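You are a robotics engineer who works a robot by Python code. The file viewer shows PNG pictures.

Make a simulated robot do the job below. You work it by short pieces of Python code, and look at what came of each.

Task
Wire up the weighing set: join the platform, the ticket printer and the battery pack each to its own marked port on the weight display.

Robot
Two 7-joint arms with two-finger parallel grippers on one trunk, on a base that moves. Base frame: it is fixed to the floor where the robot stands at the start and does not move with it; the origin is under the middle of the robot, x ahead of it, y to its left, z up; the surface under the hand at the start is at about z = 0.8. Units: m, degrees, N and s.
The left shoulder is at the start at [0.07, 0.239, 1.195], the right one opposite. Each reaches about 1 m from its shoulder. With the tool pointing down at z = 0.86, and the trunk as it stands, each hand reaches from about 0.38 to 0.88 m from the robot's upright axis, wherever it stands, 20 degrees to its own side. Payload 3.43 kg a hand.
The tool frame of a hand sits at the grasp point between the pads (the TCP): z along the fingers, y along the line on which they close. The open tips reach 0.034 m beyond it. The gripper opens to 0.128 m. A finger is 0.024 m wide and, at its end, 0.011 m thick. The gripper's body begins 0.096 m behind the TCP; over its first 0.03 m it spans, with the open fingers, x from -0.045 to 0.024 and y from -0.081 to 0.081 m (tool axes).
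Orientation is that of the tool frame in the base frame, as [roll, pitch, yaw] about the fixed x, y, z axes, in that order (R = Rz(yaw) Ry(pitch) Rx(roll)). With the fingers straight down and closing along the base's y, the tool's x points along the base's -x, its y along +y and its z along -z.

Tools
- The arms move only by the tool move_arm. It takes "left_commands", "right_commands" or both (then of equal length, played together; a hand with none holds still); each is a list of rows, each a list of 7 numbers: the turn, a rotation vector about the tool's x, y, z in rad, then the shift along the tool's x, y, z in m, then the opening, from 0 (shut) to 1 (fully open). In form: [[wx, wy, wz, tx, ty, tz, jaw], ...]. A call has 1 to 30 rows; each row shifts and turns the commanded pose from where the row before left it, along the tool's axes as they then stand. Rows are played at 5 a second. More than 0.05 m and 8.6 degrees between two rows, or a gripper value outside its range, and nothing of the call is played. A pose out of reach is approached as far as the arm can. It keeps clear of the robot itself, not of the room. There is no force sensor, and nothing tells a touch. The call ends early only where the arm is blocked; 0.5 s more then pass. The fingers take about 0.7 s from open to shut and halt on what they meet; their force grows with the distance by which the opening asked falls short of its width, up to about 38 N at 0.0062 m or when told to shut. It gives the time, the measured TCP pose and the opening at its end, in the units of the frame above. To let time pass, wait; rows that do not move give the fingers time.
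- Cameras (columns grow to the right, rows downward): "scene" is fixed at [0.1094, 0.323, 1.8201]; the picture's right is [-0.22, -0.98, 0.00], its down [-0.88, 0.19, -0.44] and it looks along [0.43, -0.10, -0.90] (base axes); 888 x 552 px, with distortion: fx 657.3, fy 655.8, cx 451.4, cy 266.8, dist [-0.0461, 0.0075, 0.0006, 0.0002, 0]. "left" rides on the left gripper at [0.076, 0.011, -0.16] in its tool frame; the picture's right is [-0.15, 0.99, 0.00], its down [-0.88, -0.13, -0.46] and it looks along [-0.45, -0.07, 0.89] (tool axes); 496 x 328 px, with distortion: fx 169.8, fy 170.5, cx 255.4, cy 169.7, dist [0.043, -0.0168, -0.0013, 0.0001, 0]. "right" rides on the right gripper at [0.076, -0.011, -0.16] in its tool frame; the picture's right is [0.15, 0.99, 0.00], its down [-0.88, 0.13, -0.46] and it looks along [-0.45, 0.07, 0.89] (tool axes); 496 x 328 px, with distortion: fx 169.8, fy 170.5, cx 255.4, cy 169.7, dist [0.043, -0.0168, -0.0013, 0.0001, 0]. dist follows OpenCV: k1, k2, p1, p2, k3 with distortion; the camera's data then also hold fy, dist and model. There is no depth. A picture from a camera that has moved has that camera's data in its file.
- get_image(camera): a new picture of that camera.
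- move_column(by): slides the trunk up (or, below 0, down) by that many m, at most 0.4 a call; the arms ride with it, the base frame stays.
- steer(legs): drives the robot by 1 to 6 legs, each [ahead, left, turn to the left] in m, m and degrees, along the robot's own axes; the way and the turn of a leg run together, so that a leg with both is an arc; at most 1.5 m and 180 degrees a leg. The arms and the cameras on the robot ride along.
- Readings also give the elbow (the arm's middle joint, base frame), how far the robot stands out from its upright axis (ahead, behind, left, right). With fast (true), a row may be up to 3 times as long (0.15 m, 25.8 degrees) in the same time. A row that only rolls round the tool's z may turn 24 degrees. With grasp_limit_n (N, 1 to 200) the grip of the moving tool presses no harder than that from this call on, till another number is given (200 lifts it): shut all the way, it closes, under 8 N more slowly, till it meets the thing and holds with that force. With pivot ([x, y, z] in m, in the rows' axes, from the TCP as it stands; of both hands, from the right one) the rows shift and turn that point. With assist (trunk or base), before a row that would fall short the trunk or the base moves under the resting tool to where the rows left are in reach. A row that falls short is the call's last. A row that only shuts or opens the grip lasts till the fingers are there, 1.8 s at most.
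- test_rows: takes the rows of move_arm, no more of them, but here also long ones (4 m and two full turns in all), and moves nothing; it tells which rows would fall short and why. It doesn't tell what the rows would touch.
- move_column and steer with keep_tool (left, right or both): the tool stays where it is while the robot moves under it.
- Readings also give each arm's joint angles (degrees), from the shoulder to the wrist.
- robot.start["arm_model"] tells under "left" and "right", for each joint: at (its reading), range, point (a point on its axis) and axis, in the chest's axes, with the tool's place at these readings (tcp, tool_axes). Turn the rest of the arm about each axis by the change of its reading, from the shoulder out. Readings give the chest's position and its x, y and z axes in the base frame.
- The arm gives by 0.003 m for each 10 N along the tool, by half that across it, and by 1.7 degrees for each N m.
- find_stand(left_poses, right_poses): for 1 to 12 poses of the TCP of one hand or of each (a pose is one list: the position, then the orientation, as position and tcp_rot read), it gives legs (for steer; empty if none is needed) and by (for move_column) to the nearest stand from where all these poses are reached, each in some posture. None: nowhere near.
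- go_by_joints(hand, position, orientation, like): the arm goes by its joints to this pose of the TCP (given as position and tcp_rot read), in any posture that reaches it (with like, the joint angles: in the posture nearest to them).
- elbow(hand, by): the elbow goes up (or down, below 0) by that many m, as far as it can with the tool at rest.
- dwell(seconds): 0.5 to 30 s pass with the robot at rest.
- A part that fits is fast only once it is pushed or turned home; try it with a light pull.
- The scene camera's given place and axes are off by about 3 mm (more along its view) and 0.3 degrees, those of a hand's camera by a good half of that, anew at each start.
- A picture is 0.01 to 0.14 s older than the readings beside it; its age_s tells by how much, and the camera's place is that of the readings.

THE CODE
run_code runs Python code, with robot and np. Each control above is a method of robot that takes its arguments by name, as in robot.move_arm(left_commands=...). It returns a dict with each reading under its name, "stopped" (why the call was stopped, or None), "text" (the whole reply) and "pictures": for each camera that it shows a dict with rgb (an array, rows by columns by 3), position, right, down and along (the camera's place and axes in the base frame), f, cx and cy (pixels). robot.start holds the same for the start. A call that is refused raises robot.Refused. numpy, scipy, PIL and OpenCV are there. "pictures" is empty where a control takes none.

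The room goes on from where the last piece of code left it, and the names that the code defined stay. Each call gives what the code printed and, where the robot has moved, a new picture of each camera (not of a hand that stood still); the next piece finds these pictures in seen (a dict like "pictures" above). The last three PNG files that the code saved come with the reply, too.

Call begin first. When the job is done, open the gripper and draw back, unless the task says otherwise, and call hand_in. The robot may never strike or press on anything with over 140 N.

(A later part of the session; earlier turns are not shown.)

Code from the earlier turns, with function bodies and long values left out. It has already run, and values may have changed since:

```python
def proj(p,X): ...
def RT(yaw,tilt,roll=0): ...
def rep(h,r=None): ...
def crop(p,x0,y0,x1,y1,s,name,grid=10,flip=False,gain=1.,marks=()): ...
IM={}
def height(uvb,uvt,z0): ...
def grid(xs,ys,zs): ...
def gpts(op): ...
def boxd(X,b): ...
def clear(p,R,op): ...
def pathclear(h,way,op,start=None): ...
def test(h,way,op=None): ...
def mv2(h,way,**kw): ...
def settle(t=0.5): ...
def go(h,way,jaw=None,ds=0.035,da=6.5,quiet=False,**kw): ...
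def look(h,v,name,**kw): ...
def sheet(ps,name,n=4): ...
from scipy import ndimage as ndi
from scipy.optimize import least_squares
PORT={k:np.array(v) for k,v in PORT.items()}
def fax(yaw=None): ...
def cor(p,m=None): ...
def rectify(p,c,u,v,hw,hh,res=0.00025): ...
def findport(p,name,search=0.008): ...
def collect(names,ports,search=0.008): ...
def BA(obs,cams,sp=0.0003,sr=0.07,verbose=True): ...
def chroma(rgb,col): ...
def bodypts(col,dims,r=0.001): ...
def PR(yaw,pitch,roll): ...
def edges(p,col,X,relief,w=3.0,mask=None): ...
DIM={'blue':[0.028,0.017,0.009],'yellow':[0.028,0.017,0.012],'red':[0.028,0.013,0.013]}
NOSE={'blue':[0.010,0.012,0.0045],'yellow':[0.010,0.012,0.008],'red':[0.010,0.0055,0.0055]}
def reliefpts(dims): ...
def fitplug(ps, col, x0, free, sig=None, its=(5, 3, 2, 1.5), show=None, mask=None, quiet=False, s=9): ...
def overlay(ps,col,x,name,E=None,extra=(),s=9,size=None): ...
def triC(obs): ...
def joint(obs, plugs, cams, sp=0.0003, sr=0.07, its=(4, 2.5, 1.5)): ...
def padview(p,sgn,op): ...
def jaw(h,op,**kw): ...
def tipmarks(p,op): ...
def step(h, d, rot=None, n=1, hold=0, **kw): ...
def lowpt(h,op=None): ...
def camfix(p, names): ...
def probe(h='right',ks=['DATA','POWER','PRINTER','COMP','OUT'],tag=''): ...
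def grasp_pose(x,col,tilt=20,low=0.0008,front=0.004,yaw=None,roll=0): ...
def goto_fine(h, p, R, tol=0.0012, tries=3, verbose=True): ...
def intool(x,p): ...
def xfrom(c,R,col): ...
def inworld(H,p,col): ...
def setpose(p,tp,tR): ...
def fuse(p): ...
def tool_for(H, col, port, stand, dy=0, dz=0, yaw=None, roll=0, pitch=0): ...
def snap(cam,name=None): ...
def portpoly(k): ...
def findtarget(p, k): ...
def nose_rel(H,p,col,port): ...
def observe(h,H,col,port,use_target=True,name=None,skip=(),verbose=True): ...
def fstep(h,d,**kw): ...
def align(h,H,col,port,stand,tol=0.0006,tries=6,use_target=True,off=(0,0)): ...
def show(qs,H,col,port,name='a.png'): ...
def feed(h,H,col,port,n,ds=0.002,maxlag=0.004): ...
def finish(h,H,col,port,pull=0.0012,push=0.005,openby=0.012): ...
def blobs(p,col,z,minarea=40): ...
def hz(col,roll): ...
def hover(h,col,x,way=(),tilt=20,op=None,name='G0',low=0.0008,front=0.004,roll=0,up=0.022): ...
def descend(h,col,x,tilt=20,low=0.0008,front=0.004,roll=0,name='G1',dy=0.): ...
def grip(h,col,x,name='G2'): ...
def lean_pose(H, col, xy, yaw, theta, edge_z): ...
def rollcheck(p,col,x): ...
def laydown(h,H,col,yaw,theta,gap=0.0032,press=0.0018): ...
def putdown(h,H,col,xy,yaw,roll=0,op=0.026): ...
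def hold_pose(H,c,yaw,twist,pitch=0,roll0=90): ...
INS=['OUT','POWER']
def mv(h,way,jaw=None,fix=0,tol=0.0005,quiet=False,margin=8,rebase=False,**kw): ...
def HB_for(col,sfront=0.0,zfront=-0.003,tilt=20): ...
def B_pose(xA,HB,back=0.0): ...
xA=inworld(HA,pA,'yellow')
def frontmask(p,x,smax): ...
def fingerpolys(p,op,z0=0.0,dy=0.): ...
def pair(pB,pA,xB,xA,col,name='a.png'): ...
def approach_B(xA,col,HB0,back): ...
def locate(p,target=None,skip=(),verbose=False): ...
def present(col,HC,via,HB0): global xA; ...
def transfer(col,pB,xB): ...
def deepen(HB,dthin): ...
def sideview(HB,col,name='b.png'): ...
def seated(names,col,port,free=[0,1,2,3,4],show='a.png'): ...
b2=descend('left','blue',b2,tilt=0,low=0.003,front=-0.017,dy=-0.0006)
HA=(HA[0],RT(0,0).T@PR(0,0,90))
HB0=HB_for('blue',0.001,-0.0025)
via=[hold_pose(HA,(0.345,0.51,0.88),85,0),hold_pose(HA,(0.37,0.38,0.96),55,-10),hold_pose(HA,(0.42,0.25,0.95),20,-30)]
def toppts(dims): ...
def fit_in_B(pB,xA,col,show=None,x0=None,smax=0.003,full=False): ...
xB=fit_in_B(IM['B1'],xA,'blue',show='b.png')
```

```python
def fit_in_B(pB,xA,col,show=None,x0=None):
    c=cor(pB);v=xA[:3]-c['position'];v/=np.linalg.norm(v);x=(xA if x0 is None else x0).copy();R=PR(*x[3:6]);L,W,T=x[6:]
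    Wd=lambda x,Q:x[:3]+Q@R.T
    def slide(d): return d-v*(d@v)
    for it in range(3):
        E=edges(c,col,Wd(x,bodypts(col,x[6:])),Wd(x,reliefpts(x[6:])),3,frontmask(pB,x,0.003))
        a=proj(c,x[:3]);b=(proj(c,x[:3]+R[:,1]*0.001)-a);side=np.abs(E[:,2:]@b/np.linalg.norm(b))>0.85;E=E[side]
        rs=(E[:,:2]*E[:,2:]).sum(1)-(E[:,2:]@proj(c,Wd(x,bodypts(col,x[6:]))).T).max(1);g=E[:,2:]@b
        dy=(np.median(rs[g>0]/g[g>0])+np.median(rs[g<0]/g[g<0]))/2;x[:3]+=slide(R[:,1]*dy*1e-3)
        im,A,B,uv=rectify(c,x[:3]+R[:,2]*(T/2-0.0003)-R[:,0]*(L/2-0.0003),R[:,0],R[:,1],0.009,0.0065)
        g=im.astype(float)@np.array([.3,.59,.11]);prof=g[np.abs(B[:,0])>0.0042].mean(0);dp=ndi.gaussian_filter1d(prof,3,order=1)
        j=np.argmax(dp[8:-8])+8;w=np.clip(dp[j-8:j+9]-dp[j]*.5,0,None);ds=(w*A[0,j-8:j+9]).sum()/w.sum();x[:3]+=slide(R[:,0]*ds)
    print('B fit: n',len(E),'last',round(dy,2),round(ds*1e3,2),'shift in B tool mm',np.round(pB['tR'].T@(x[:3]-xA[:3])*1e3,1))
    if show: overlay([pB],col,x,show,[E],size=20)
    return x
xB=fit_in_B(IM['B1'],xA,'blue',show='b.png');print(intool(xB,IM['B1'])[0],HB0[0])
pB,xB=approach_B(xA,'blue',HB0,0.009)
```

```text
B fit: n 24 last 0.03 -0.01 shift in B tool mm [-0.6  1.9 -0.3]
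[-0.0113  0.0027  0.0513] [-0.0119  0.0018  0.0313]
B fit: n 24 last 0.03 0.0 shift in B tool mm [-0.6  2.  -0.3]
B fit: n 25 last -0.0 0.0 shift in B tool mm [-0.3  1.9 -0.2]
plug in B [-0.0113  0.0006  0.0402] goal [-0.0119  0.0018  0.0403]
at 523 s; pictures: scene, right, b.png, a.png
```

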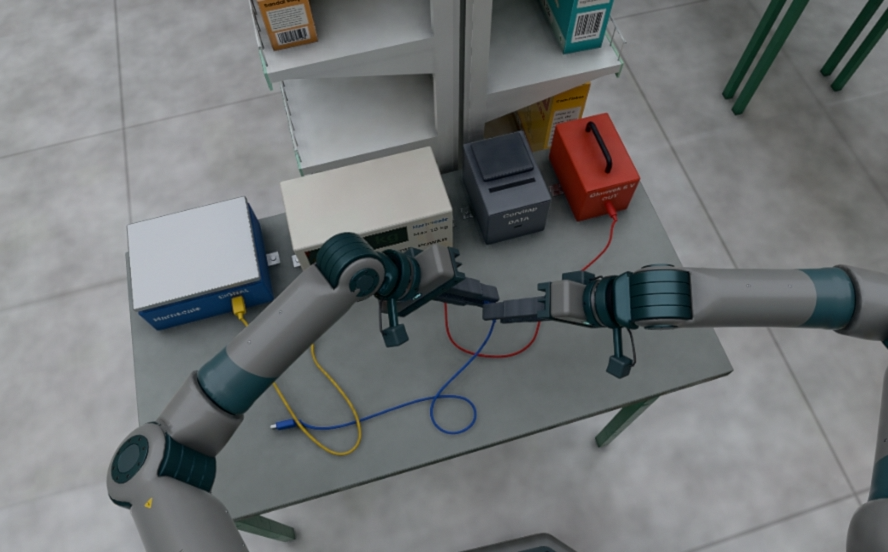

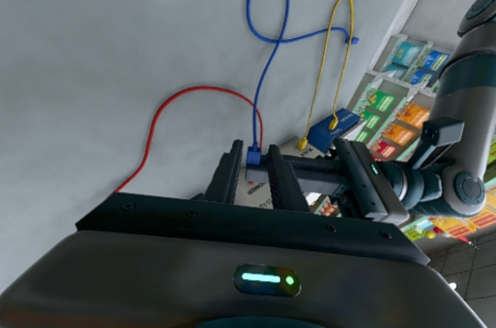

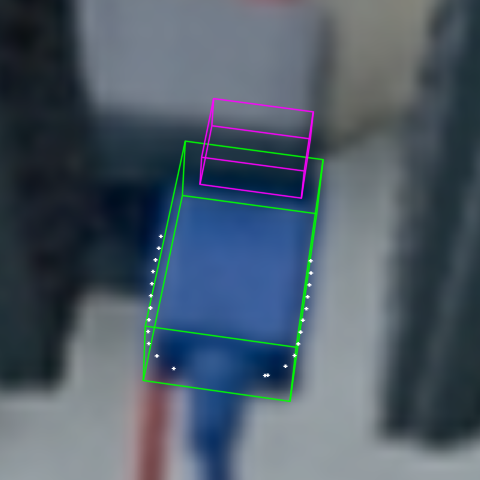

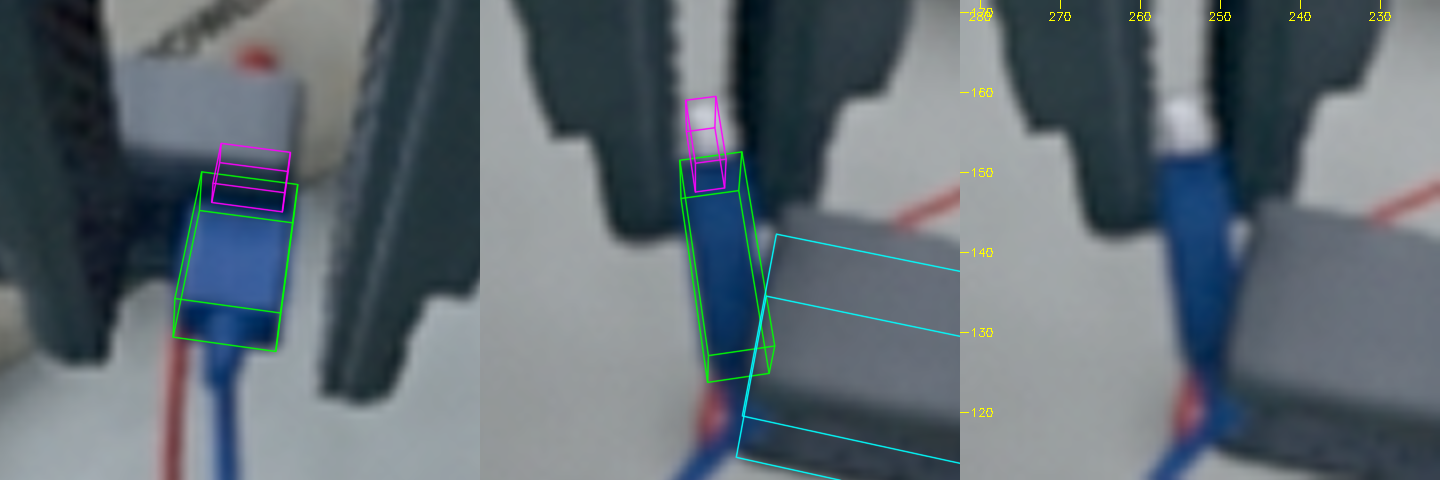

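```python
HB0=HB_for('blue',0.0,-0.0025)
pB,xB=approach_B(xA,'blue',HB0,0.0)
for i in range(3):
    e=intool(xB,pB)[0]-HB0[0];print(e)
    if abs(e[1])<0.0009 and np.abs(e).max()<0.0018: HB=transfer('blue',pB,xB);break
    pB,xB=approach_B(xA,'blue',HB0,0.0)
```

```text
B fit: n 25 last -0.03 -0.0 shift in B tool mm [-0.3  1.9 -0.2]
B fit: n 24 last 0.03 -0.0 shift in B tool mm [-1.   2.3 -0.5]
plug in B [-0.0125  0.0018  0.0314] goal [-0.0129  0.0018  0.0317]
[ 0.0004 -0.     -0.0002]
rel ypr [-0.   0.1  0.1]
B closes 0.016
at 528 s; pictures: scene, right, left, a.png, b.png
```

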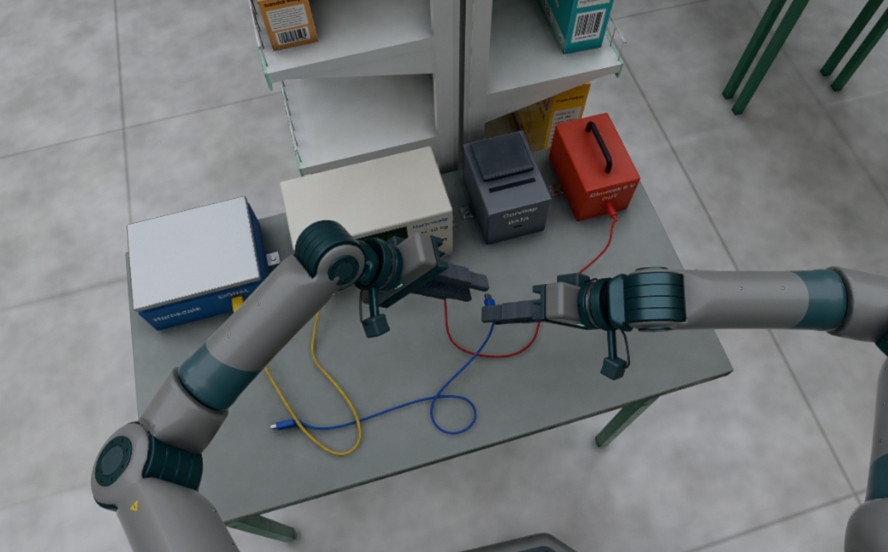

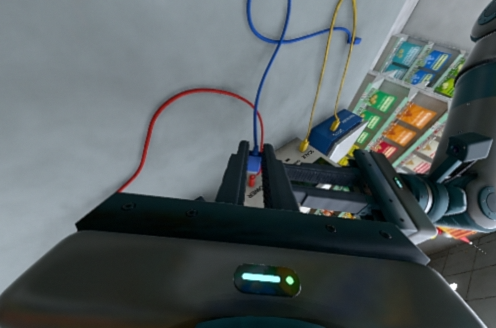

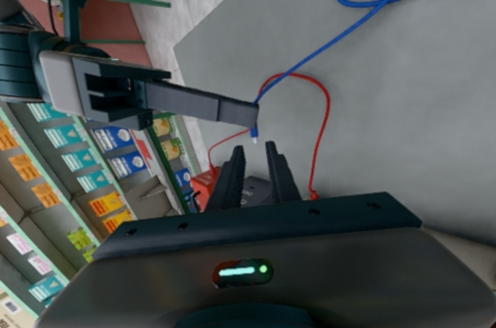

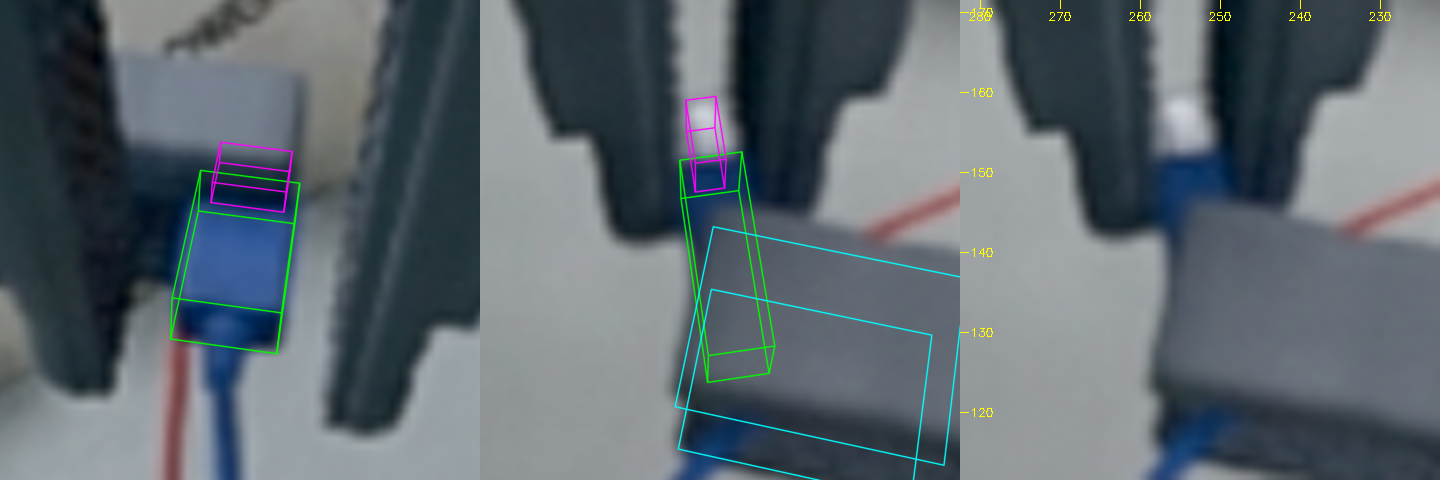

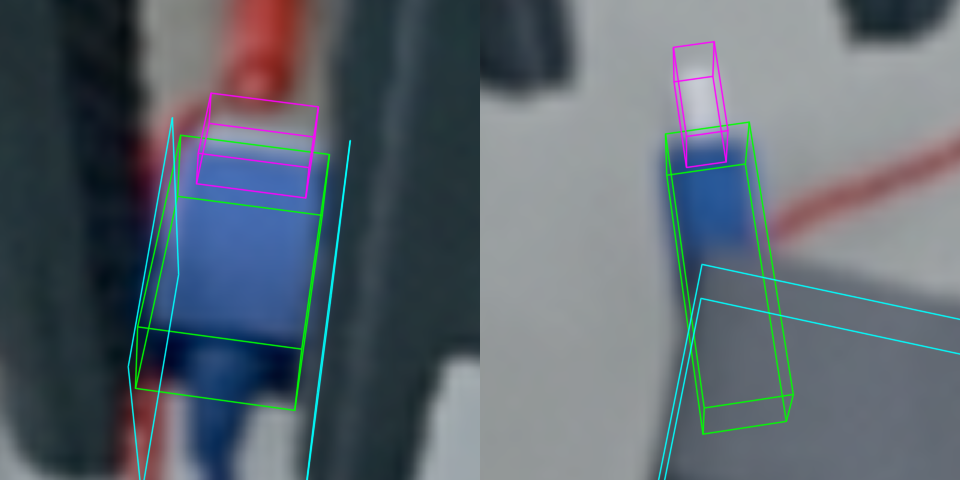

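```python
DIM['blue']=[0.0266,0.016,0.009];NOSE['blue']=[0.010,0.012,0.0045]
HB=(HB[0]-HB[1][:,0]*0.0007,HB[1]);HB=deepen(HB,0.0003);sideview(HB,'blue')
mv2('left',[((0.47,0.36,0.98),RT(0,5,-30)),((0.45,0.52,1.0),RT(0,15))])
t,R=tool_for(HB,'blue','DATA',0.016)
way=[hold_pose(HB,(0.53,0.14,0.88),2,15,roll0=0),(t,R)]
r=test('right',way);assert 'every row' in r['text']
mv2('right',way,ds=0.015);settle()
d,x,q0=observe('right',HB,'blue','DATA')
d,x,q1=align('right',HB,'blue','DATA',0.010,off=(0.0007,-0.0005),tol=0.0006)
d,x,q1=observe('right',HB,'blue','DATA');observe('right',HB,'blue','DATA',False)
show([q0,q1],HB,'blue','DATA')
```

```text
left t 530.7 p [0.449  0.52   1.0018] ytr [-0.1 15.  -0. ] open 0.0259 err mm [-1.   0.   1.8] q [74.7, 58.3, -63.9, 125.1, 76.9, -98.3, 62.0] elb [0.2167, 0.7981, 1.1456] stopped None
   clear [(69.1, 'body-disp'), (97.6, 'fing-table'), (106.1, 'fing-disp')]
2 every row is in reach [(34.5, 'fing-table'), (38.5, 'fing-pr'), (67.1, 'body-disp')]
right t 533.6 p [0.5712 0.0945 0.8699] ytr [ 4.07 20.    0.19] open 0.016 err mm [-1.9 -0.1 -0.7] q [84.1, 30.7, -97.0, 102.0, 63.4, -74.3, 72.5] elb [0.352, -0.2182, 1.1489] stopped None
   clear [(34.5, 'fing-table'), (38.5, 'fing-pr'), (67.1, 'body-disp')]
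  locate [('COMP', [-0.01, 0.04]), ('PRINTER', [-0.11, 0.03]), ('DATA', [0.02, 0.01])] shift [0.93 0.14 0.21] [ 0.01 -0.01 -0.05]
nose (in,left,up) mm [-16.75   0.48  -0.15] plug ypr [3.92 0.   0.22] hand-cmd [-0.8  0.5 -0.2] open 0.016
nose (in,left,up) mm [-16.78   0.42  -0.1 ] plug ypr [3.92 0.   0.21] hand-cmd [-0.8  0.5 -0.1] open 0.016
nose (in,left,up) mm [-10.6    0.05  -1.05] plug ypr [3.88 0.07 0.13] hand-cmd [-1.4 -0.  -0.7] open 0.016
nose (in,left,up) mm [-10.53   0.76  -0.09] plug ypr [3.87 0.1  0.12] hand-cmd [-1.9  0.2 -0.1] open 0.016
  locate [('COMP', [0.02, 0.04]), ('PRINTER', [-0.18, -0.02]), ('DATA', [0.04, 0.02])] shift [ 0.91  0.38 -0.07] [-0.02 -0.01 -0.04]
nose (in,left,up) mm [-10.51   0.8   -0.11] plug ypr [3.87 0.1  0.12] hand-cmd [-1.9  0.2 -0.1] open 0.016
  locate [('COMP', [0.01, 0.05]), ('PRINTER', [-0.08, 0.02])] shift [ 0.53 -0.29  0.13] [ 0.01 -0.01 -0.05]
nose (in,left,up) mm [-10.94   0.16   0.09] plug ypr [3.86 0.1  0.14] hand-cmd [-2.3 -0.4  0.1] open 0.016
at 536 s; pictures: scene, right, left, b.png, a.png
```

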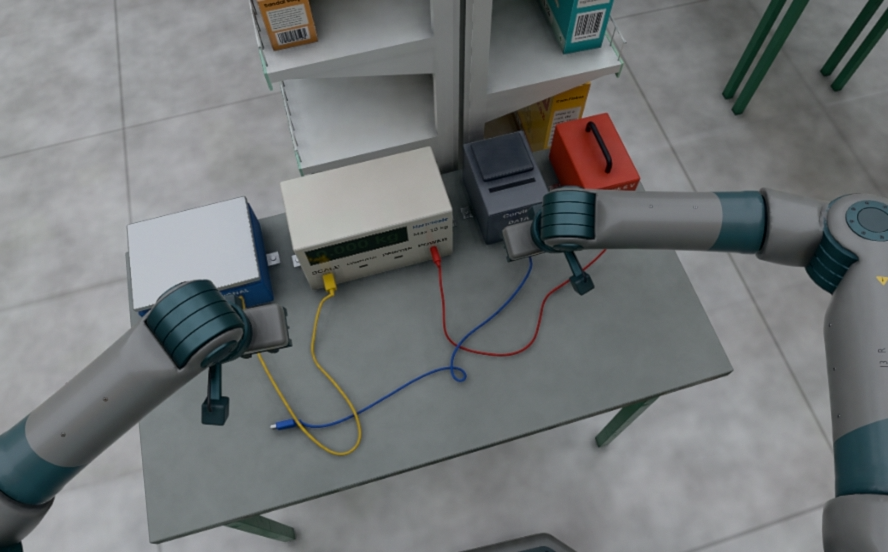

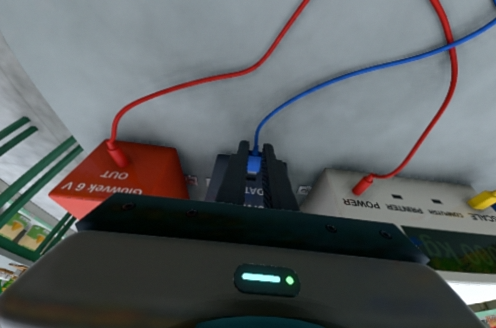

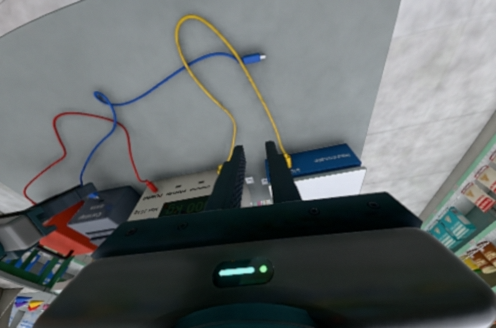

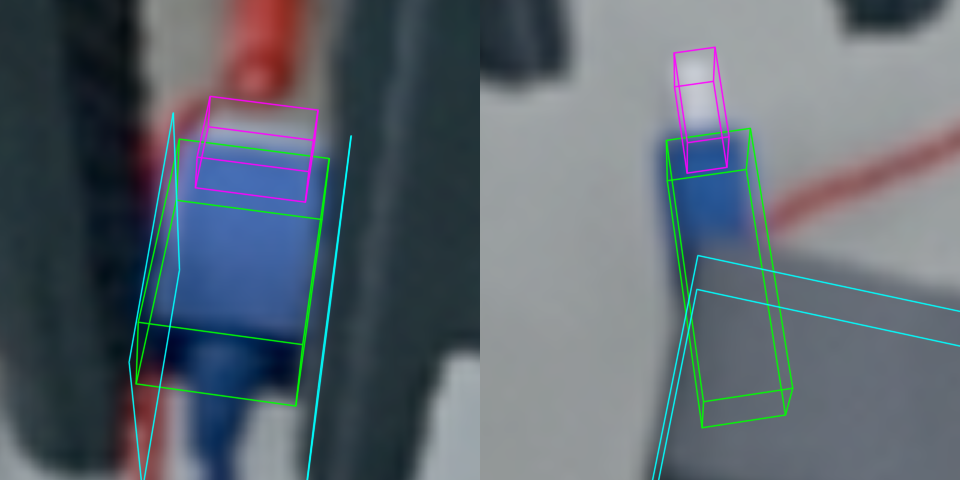

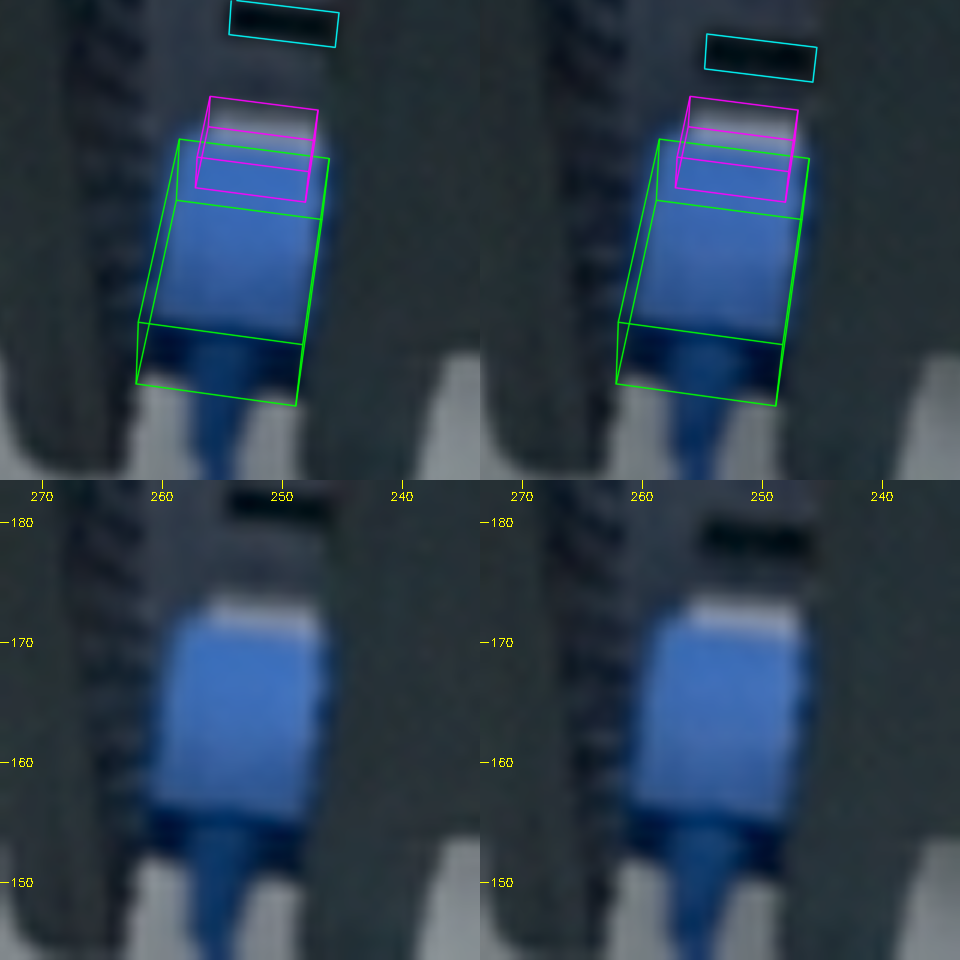

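```python
d,x,q1=align('right',HB,'blue','DATA',0.002,use_target=False,off=(0.0003,-0.0003),tol=0.0005)
qs=feed('right',HB,'blue','DATA',4,maxlag=0.0045)
show([q1,qs[1],qs[-2],qs[-1]] if len(qs)>2 else qs,HB,'blue','DATA')
```

```text
nose (in,left,up) mm [-10.94   0.17   0.1 ] plug ypr [3.87 0.1  0.14] hand-cmd [-2.3 -0.4  0.1] open 0.016
nose (in,left,up) mm [-0.43 -0.47 -0.33] plug ypr [3.87 0.13 0.17] hand-cmd [-0.7 -1.2 -0. ] open 0.016
nose (in,left,up) mm [-1.52  1.32 -0.94] plug ypr [3.93 0.03 0.27] hand-cmd [-0.3 -0.  -0.7] open 0.016
nose (in,left,up) mm [-2.27  0.23  0.26] plug ypr [3.92 0.02 0.24] hand-cmd [-0.6 -0.3 -0. ] open 0.016
nose (in,left,up) mm [-1.58  0.61 -0.6 ] plug ypr [ 3.88 -0.02  0.23] hand-cmd [-0.2  0.  -0.5] open 0.016
nose (in,left,up) mm [ 0.46  0.58 -0.54] plug ypr [3.95 0.01 0.17] hand-cmd [-0.1 -0.  -0.4] open 0.016
nose (in,left,up) mm [ 1.26  0.52 -0.75] plug ypr [3.88 0.16 0.23] hand-cmd [-1.2 -0.1 -0.5] open 0.016
nose (in,left,up) mm [ 2.76  0.54 -0.59] plug ypr [3.93 0.33 0.17] hand-cmd [-1.6 -0.1 -0.2] open 0.016
nose (in,left,up) mm [ 3.74  0.73 -0.76] plug ypr [3.93 0.38 0.2 ] hand-cmd [-2.7  0.1 -0.4] open 0.016
at 542 s; pictures: scene, right, a.png
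```

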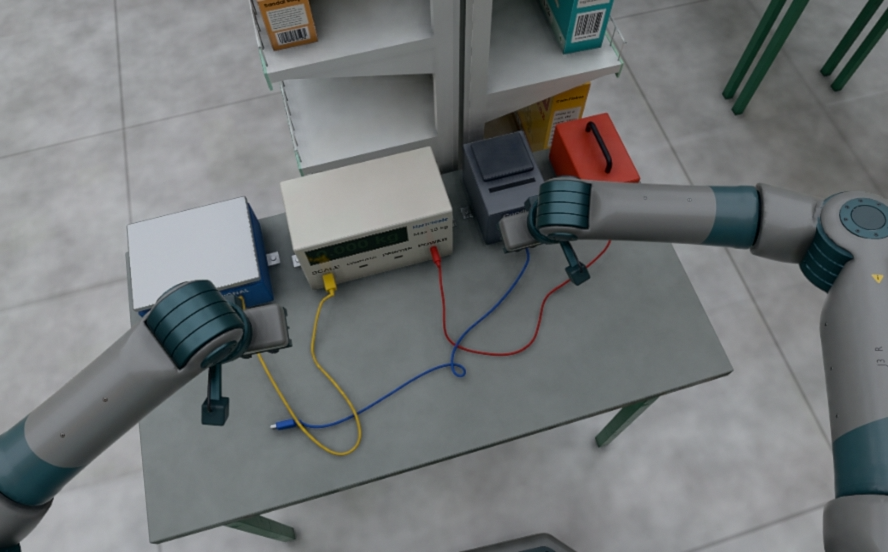

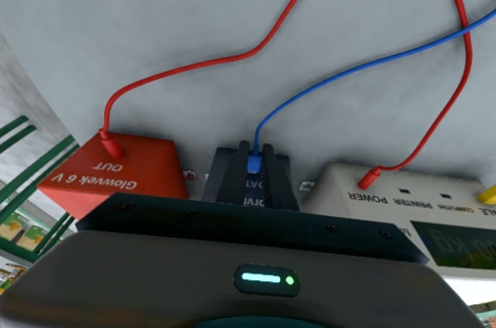

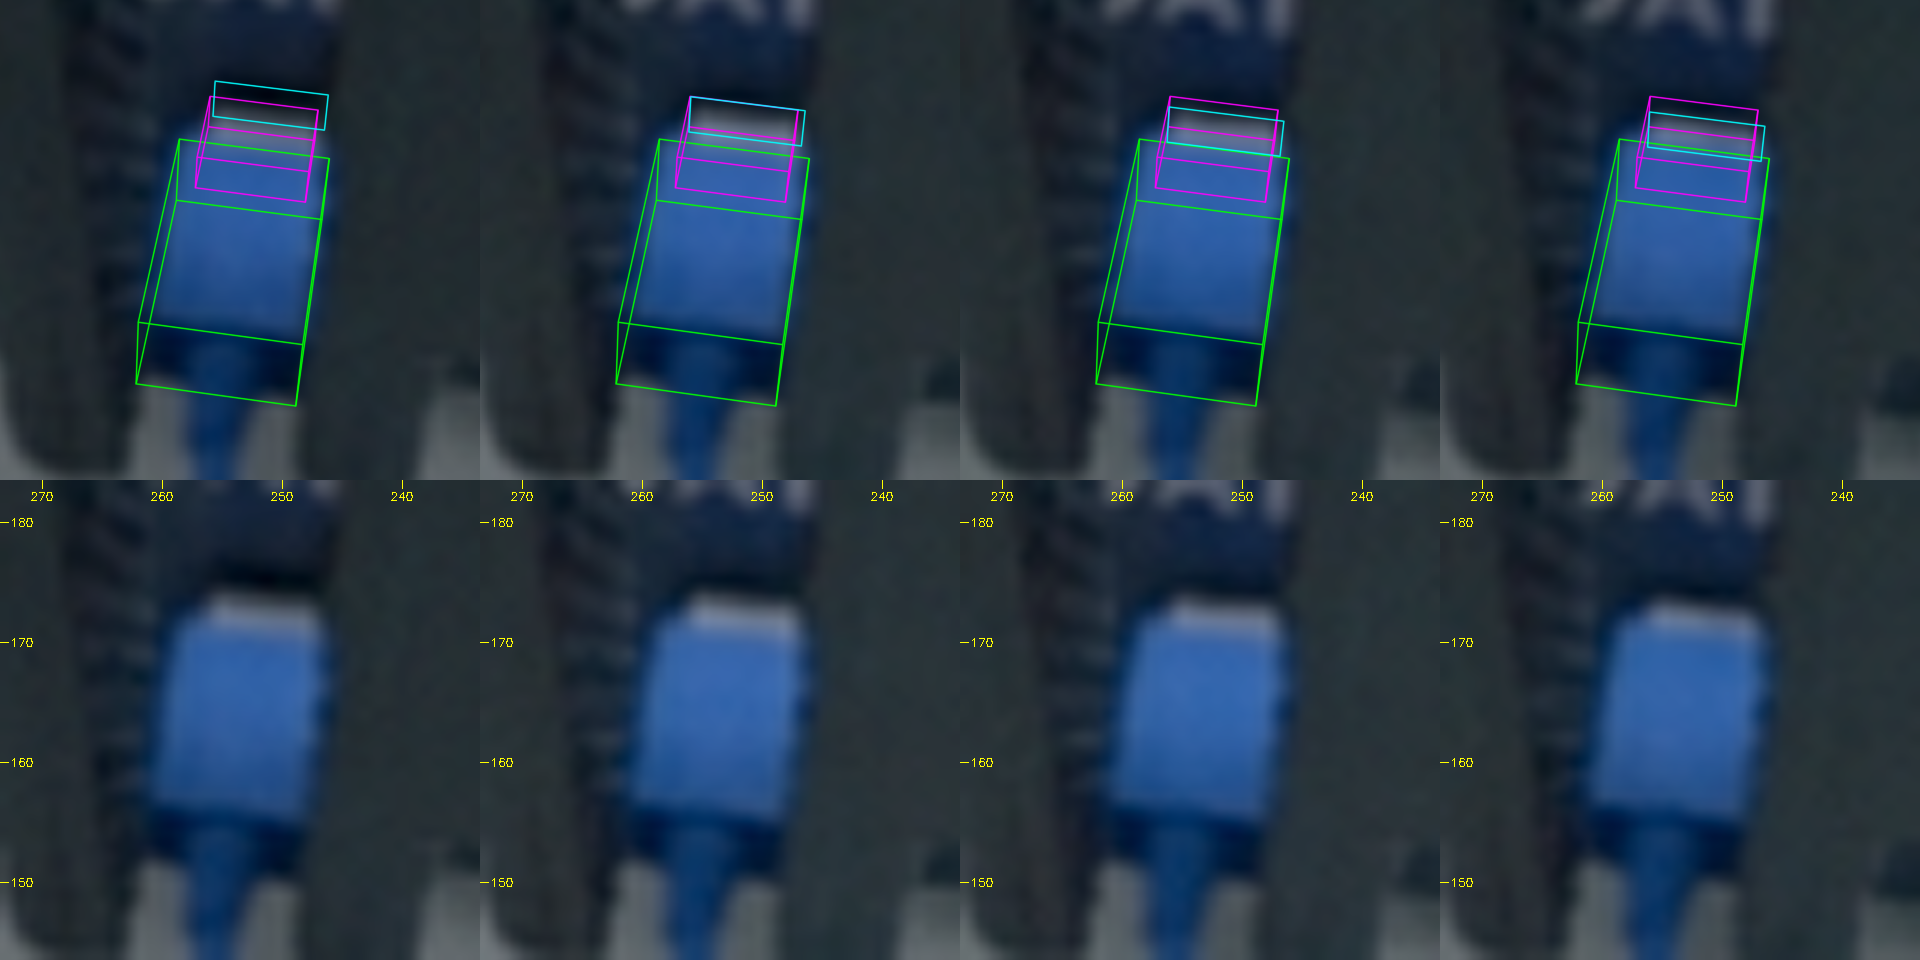

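```python
qs=feed('right',HB,'blue','DATA',7,maxlag=0.0060)
show(qs[-4:],HB,'blue','DATA')
```

```text
nose (in,left,up) mm [ 4.74  0.68 -0.43] plug ypr [ 3.86  0.51 -0.03] hand-cmd [-3.6  0.2  0.1] open 0.016
nose (in,left,up) mm [ 5.5   1.07 -0.93] plug ypr [4.   0.72 0.03] hand-cmd [-4.7  0.5 -0.3] open 0.016
nose (in,left,up) mm [ 8.39  0.57 -0.63] plug ypr [ 3.99  0.61 -0.  ] hand-cmd [-3.9 -0.  -0. ] open 0.016
nose (in,left,up) mm [ 9.47  0.62 -0.42] plug ypr [ 3.96  0.66 -0.08] hand-cmd [-4.8  0.1  0.2] open 0.016
nose (in,left,up) mm [ 9.37  0.51 -0.4 ] plug ypr [ 3.75  0.82 -0.18] hand-cmd [-6.8  0.2  0.4] open 0.016
lagging
at 545 s; pictures: scene, right, a.png
```

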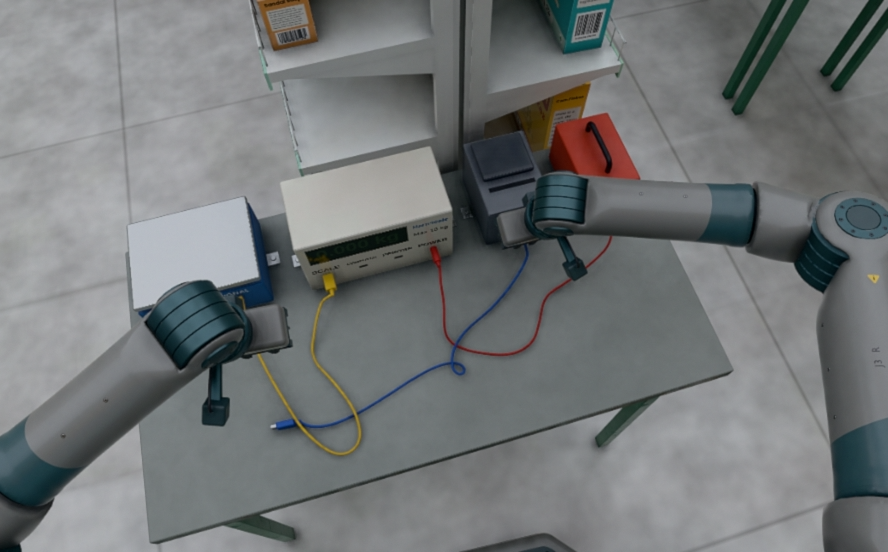

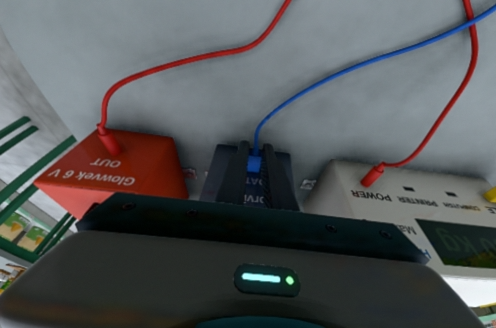

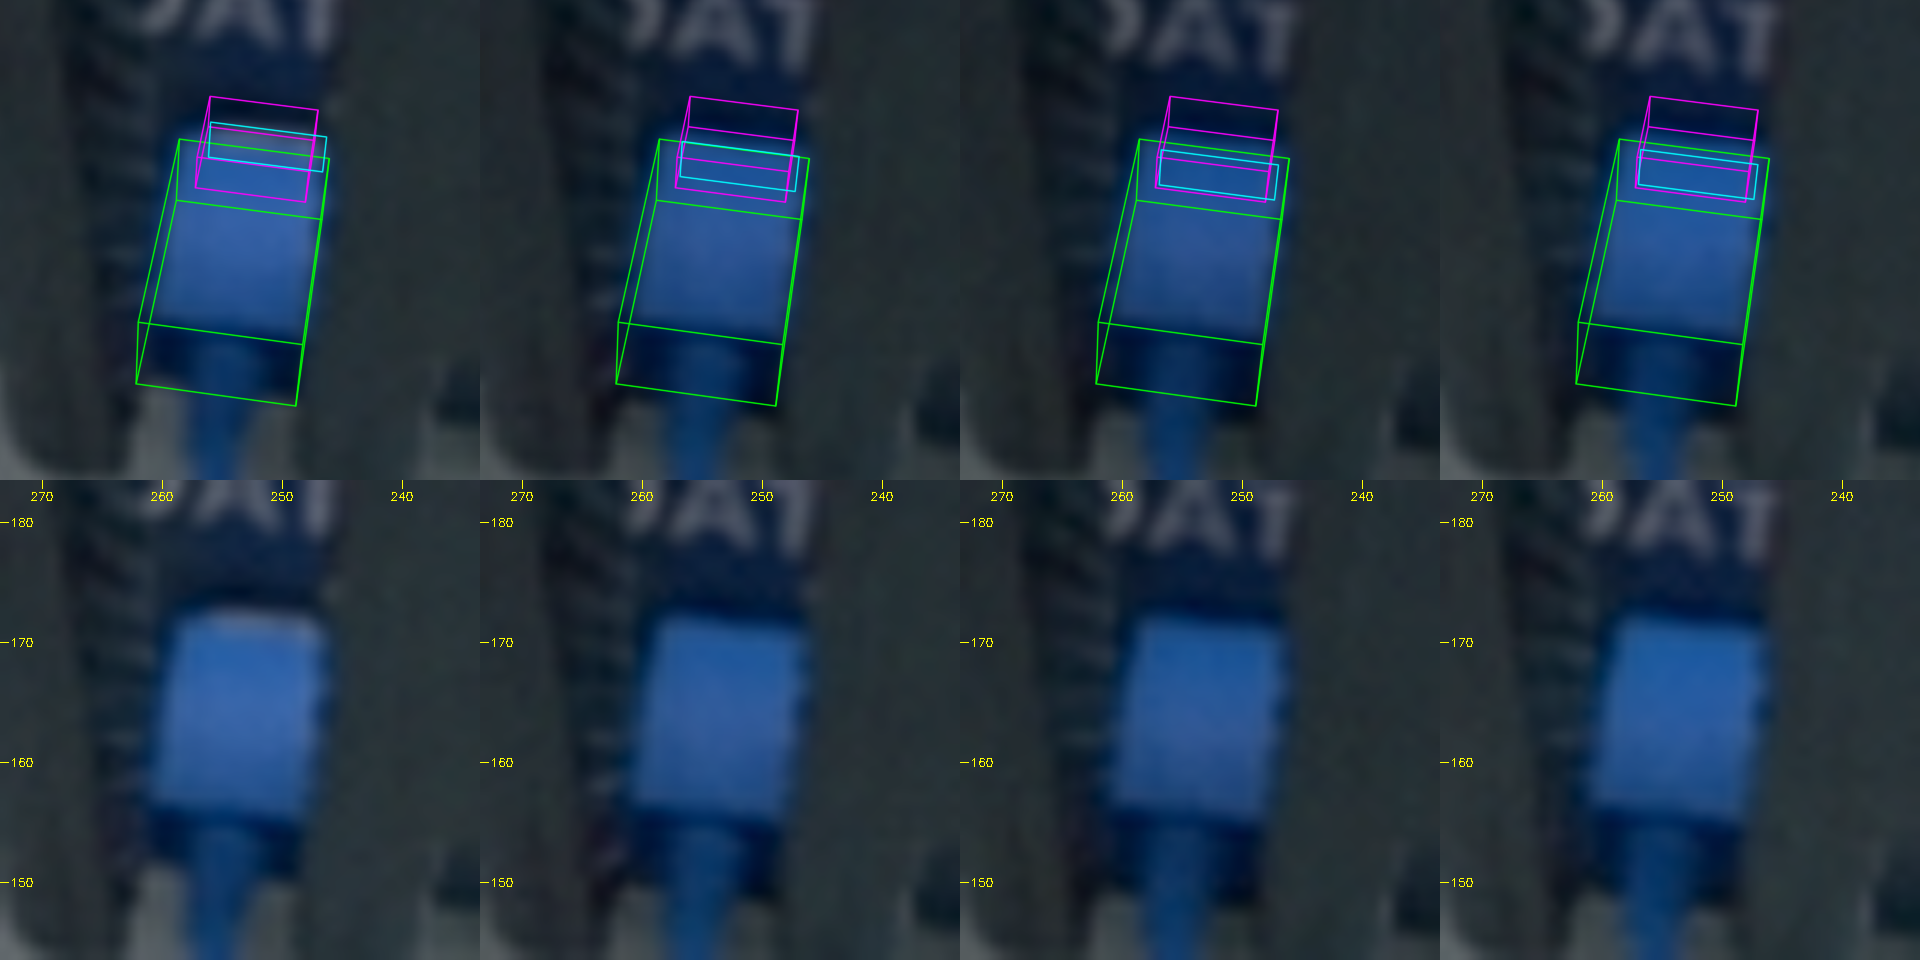

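```python
qs=feed('right',HB,'blue','DATA',1,ds=0.001,maxlag=0.0060)
finish('right',HB,'blue','DATA',push=0.0065)
INS.append('DATA')
p=snap('right','I0')
fstep('right',[-0.004,0,0.018],n=2);fstep('right',[-0.025,0,0.03],n=2)
p2=look('right',[((0.54,0.09,0.93),RT(30,30)),((0.57,0.085,0.92),RT(55,42))],'I1');uu=proj(cor(p2),PORT['DATA'])
crop(p2,int(uu[0])-30,int(uu[1])-35,int(uu[0])+50,int(uu[1])+20,12,'b.png',flip=True,gain=1.6)
seated(['I0','I1'],'blue','DATA');
mv2('right',[((0.52,0.03,0.97),RT(30,25)),((0.47,-0.03,1.0),RT(0,20,20))])
```

```text
nose (in,left,up) mm [ 9.5   0.82 -0.66] plug ypr [ 3.86  1.08 -0.11] hand-cmd [-7.6  0.4  0.3] open 0.016
lagging
nose (in,left,up) mm [ 9.5   0.82 -0.65] plug ypr [ 3.86  1.08 -0.11] hand-cmd [-7.6  0.4  0.3] open 0.016
relaxed
nose (in,left,up) mm [ 9.71  1.03 -0.82] plug ypr [ 3.79  0.19 -0.07] hand-cmd [-0.7  0.6 -0.6] open 0.016
pulled
nose (in,left,up) mm [ 9.41  0.86 -0.51] plug ypr [ 3.85 -0.06 -0.01] hand-cmd [ 0.6  0.4 -0.4] open 0.016
pushed
nose (in,left,up) mm [ 9.45  0.61 -0.43] plug ypr [ 4.03  0.71 -0.02] hand-cmd [-6.7  0.   0.2] open 0.016
relaxed
nose (in,left,up) mm [ 9.54  0.67 -0.48] plug ypr [ 3.88  0.33 -0.09] hand-cmd [-1.3  0.2 -0.1] open 0.016
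right t 556.1 p [0.5685 0.0854 0.9199] ytr [54.67 42.    0.3 ] open 0.0277 err mm [-1.5  0.4 -0.1] q [83.1, 47.0, -96.5, 107.1, 75.4, -38.7, 10.1] elb [0.2845, -0.3211, 1.1571] stopped None
blue c [0.6205 0.101  0.8451] ypr [ 5.1 -1.9  0. ] dims [26.6 16.   9. ] n [56, 50] rms 0.26 sd [0.22 0.11 0.19 0.41 0.7 ]
DATA body front (in,left,up) mm [ 0.2   1.22 -0.1 ] yaw 1.0 pitch -1.9
right t 558.9 p [ 0.4697 -0.0298  0.9986] ytr [-0.   20.08 20.21] open 0.0277 err mm [-0.3  0.2 -1.4] q [92.6, 62.0, -91.5, 125.0, 80.8, -63.5, 69.2] elb [0.2031, -0.3914, 1.2095] stopped None
   clear [(32.6, 'fing-pr'), (76.3, 'body-bat'), (85.7, 'fing-bat')]
at 559 s; pictures: scene, right, b.png, a.png
```

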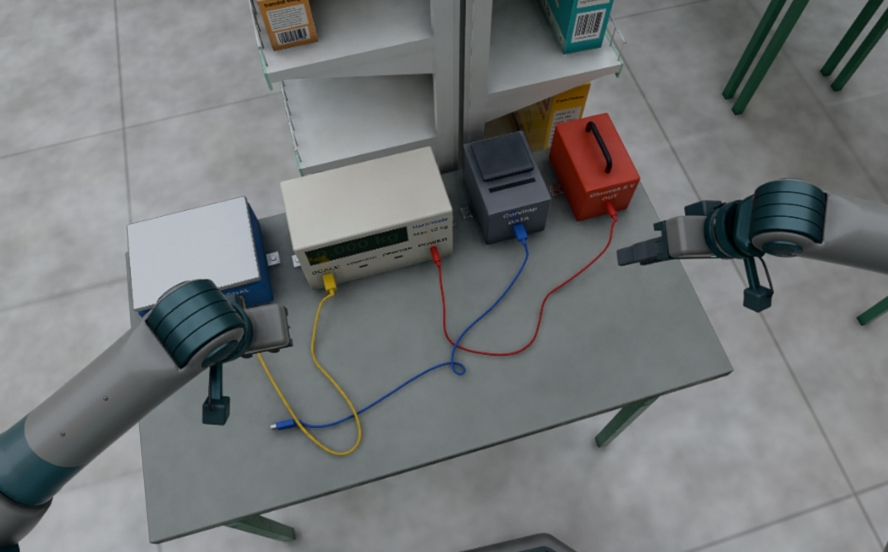

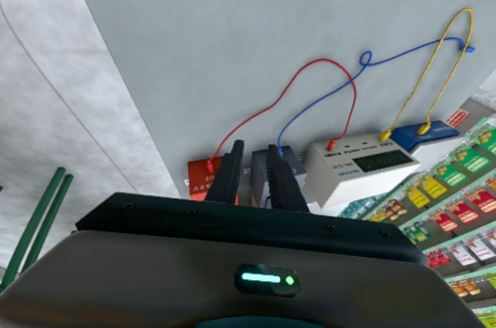

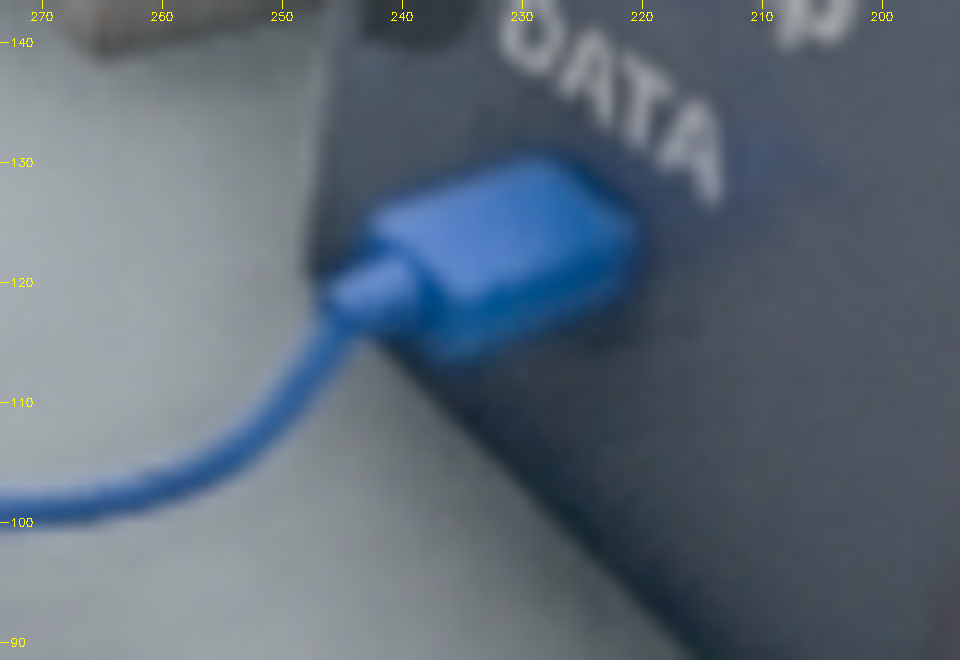

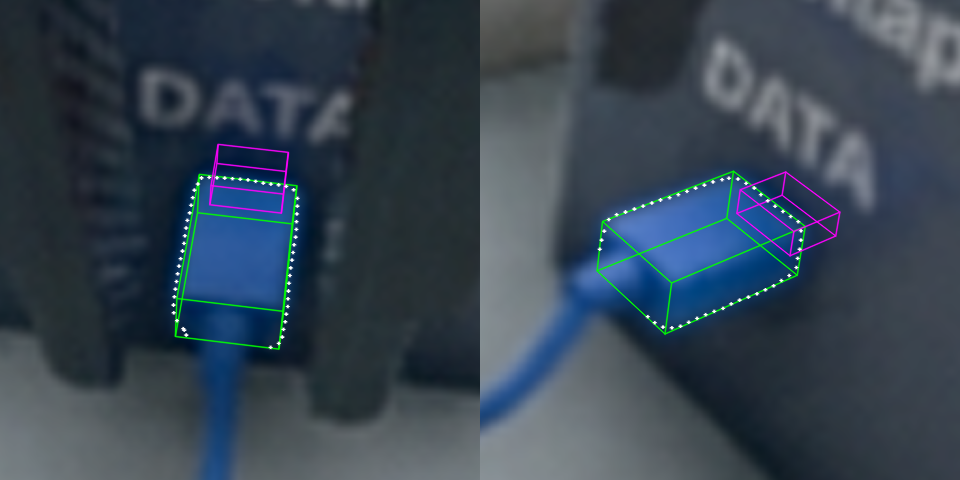

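```python
DIM['blue']=[0.027,0.016,0.009]
b1=hover('left','blue',[0.3885,0.531,0,89.5,0,90],way=[((0.42,0.56,0.96),RT(50,8))],tilt=0,op=0.024,low=0.003,front=-0.017,up=0.022)
b1=fitplug([IM['G0']],'blue',b1[:6],[0,1,3],show='a.png')
```

```text
5 every row is in reach [(3.0, 'fing-table'), (130.8, 'body-plat'), (133.0, 'body-table')]
left t 563.8 p [0.3851 0.5501 0.8593] ytr [89.6  0.2 -0. ] open 0.0259 err mm [-3.6  0.6  0.3] q [57.9, 61.6, -66.1, 122.5, 74.7, -93.8, 146.8] elb [0.1732, 0.8109, 1.0838] stopped None
blue c [0.3873 0.5313 0.808 ] ypr [90.4  0.  90. ] dims [27. 16.  9.] n [54] rms 0.19 sd [0.08 0.21 0.37]
blue c [0.3873 0.5313 0.808 ] ypr [90.8  0.  90. ] dims [27. 16.  9.] n [54] rms 0.17 sd [0.08 0.21 0.36]
at 564 s; pictures: scene, left, a.png
```

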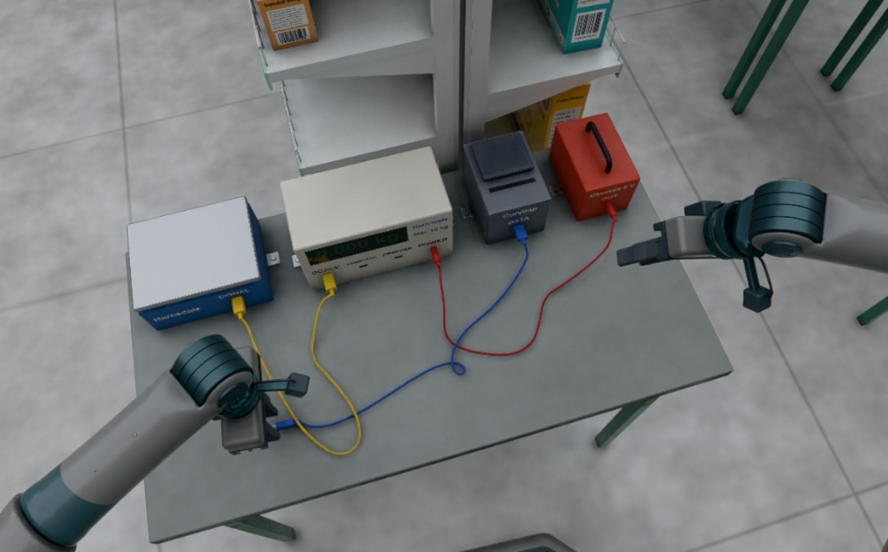

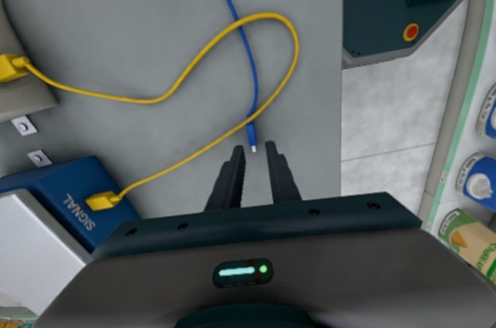

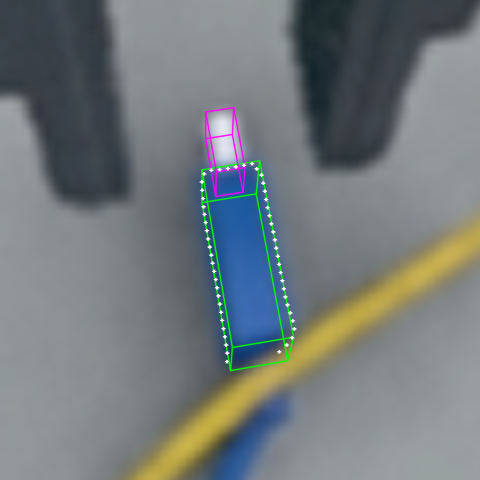

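```python
b1=descend('left','blue',b1,tilt=0,low=0.003,front=-0.017,dy=-0.0006)
HA=grip('left','blue',b1);HA=(HA[0],RT(0,0).T@PR(0,0,90))
path=[((0.385,0.529,0.815),90),((0.345,0.508,0.822),88),((0.305,0.475,0.825),85),((0.28,0.43,0.825),80),((0.285,0.38,0.83),75)]
for c,yw in path: print(round(float(np.linalg.norm(np.array(c)-0.024*np.array([np.cos(np.radians(yw)),np.sin(np.radians(yw)),0])-[0.595,0.098,0.845])),3),end=' ')
way=[hold_pose(HA,c,yw,0) for c,yw in path]
r=test('left',way);assert 'every row' in r['text']
mv2('left',way[:3],ds=0.008,margin=2);p1=snap('left')
mv2('left',way[3:],ds=0.008,margin=2);settle();p2=snap('left')
sheet([p1,p2],'b.png',2)
```

```text
[(3.0, 'fing-table'), (131.6, 'body-plat'), (133.0, 'body-table')]
blue c [0.3876 0.5309 0.808 ] ypr [92.7  0.  90. ] dims [27. 16.  9.] n [60] rms 0.18 sd [0.07 0.18 0.33]
low 0.8029 in tool [0.0192 0.0012 0.0289] [90.81  0.23  0.07]
opening 0.0088
blue c [0.3885 0.5312 0.808 ] ypr [90.8  0.  90. ] dims [27. 16.  9.] n [60] rms 0.21 sd [0.07 0.19]
in tool [0.0192 0.0002 0.0289]
0.459 0.461 0.459 0.444 0.409 5 every row is in reach [(9.9, 'fing-table'), (136.8, 'body-plat'), (139.9, 'body-table')]
left t 570.6 p [0.3071 0.4926 0.8543] ytr [84.9  0.1 -0. ] open 0.0088 err mm [ 0.2 -1.5  0.4] q [54.2, 59.6, -67.5, 137.2, 71.3, -96.4, 157.9] elb [0.1749, 0.8078, 1.063] stopped None
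   clear [(9.9, 'fing-table'), (136.8, 'body-plat'), (139.9, 'body-table')]
left t 573.8 p [0.289  0.3969 0.858 ] ytr [75.2  0.1 -0.2] open 0.0088 err mm [-1.2 -1.6 -0.9] q [57.2, 44.0, -71.6, 140.3, 70.4, -104.0, 165.1] elb [0.2559, 0.7281, 1.0269] stopped None
   clear [(19.9, 'fing-table'), (149.9, 'body-table'), (198.9, 'cam-table')]
at 574 s; pictures: scene, left, a.png, b.png
```

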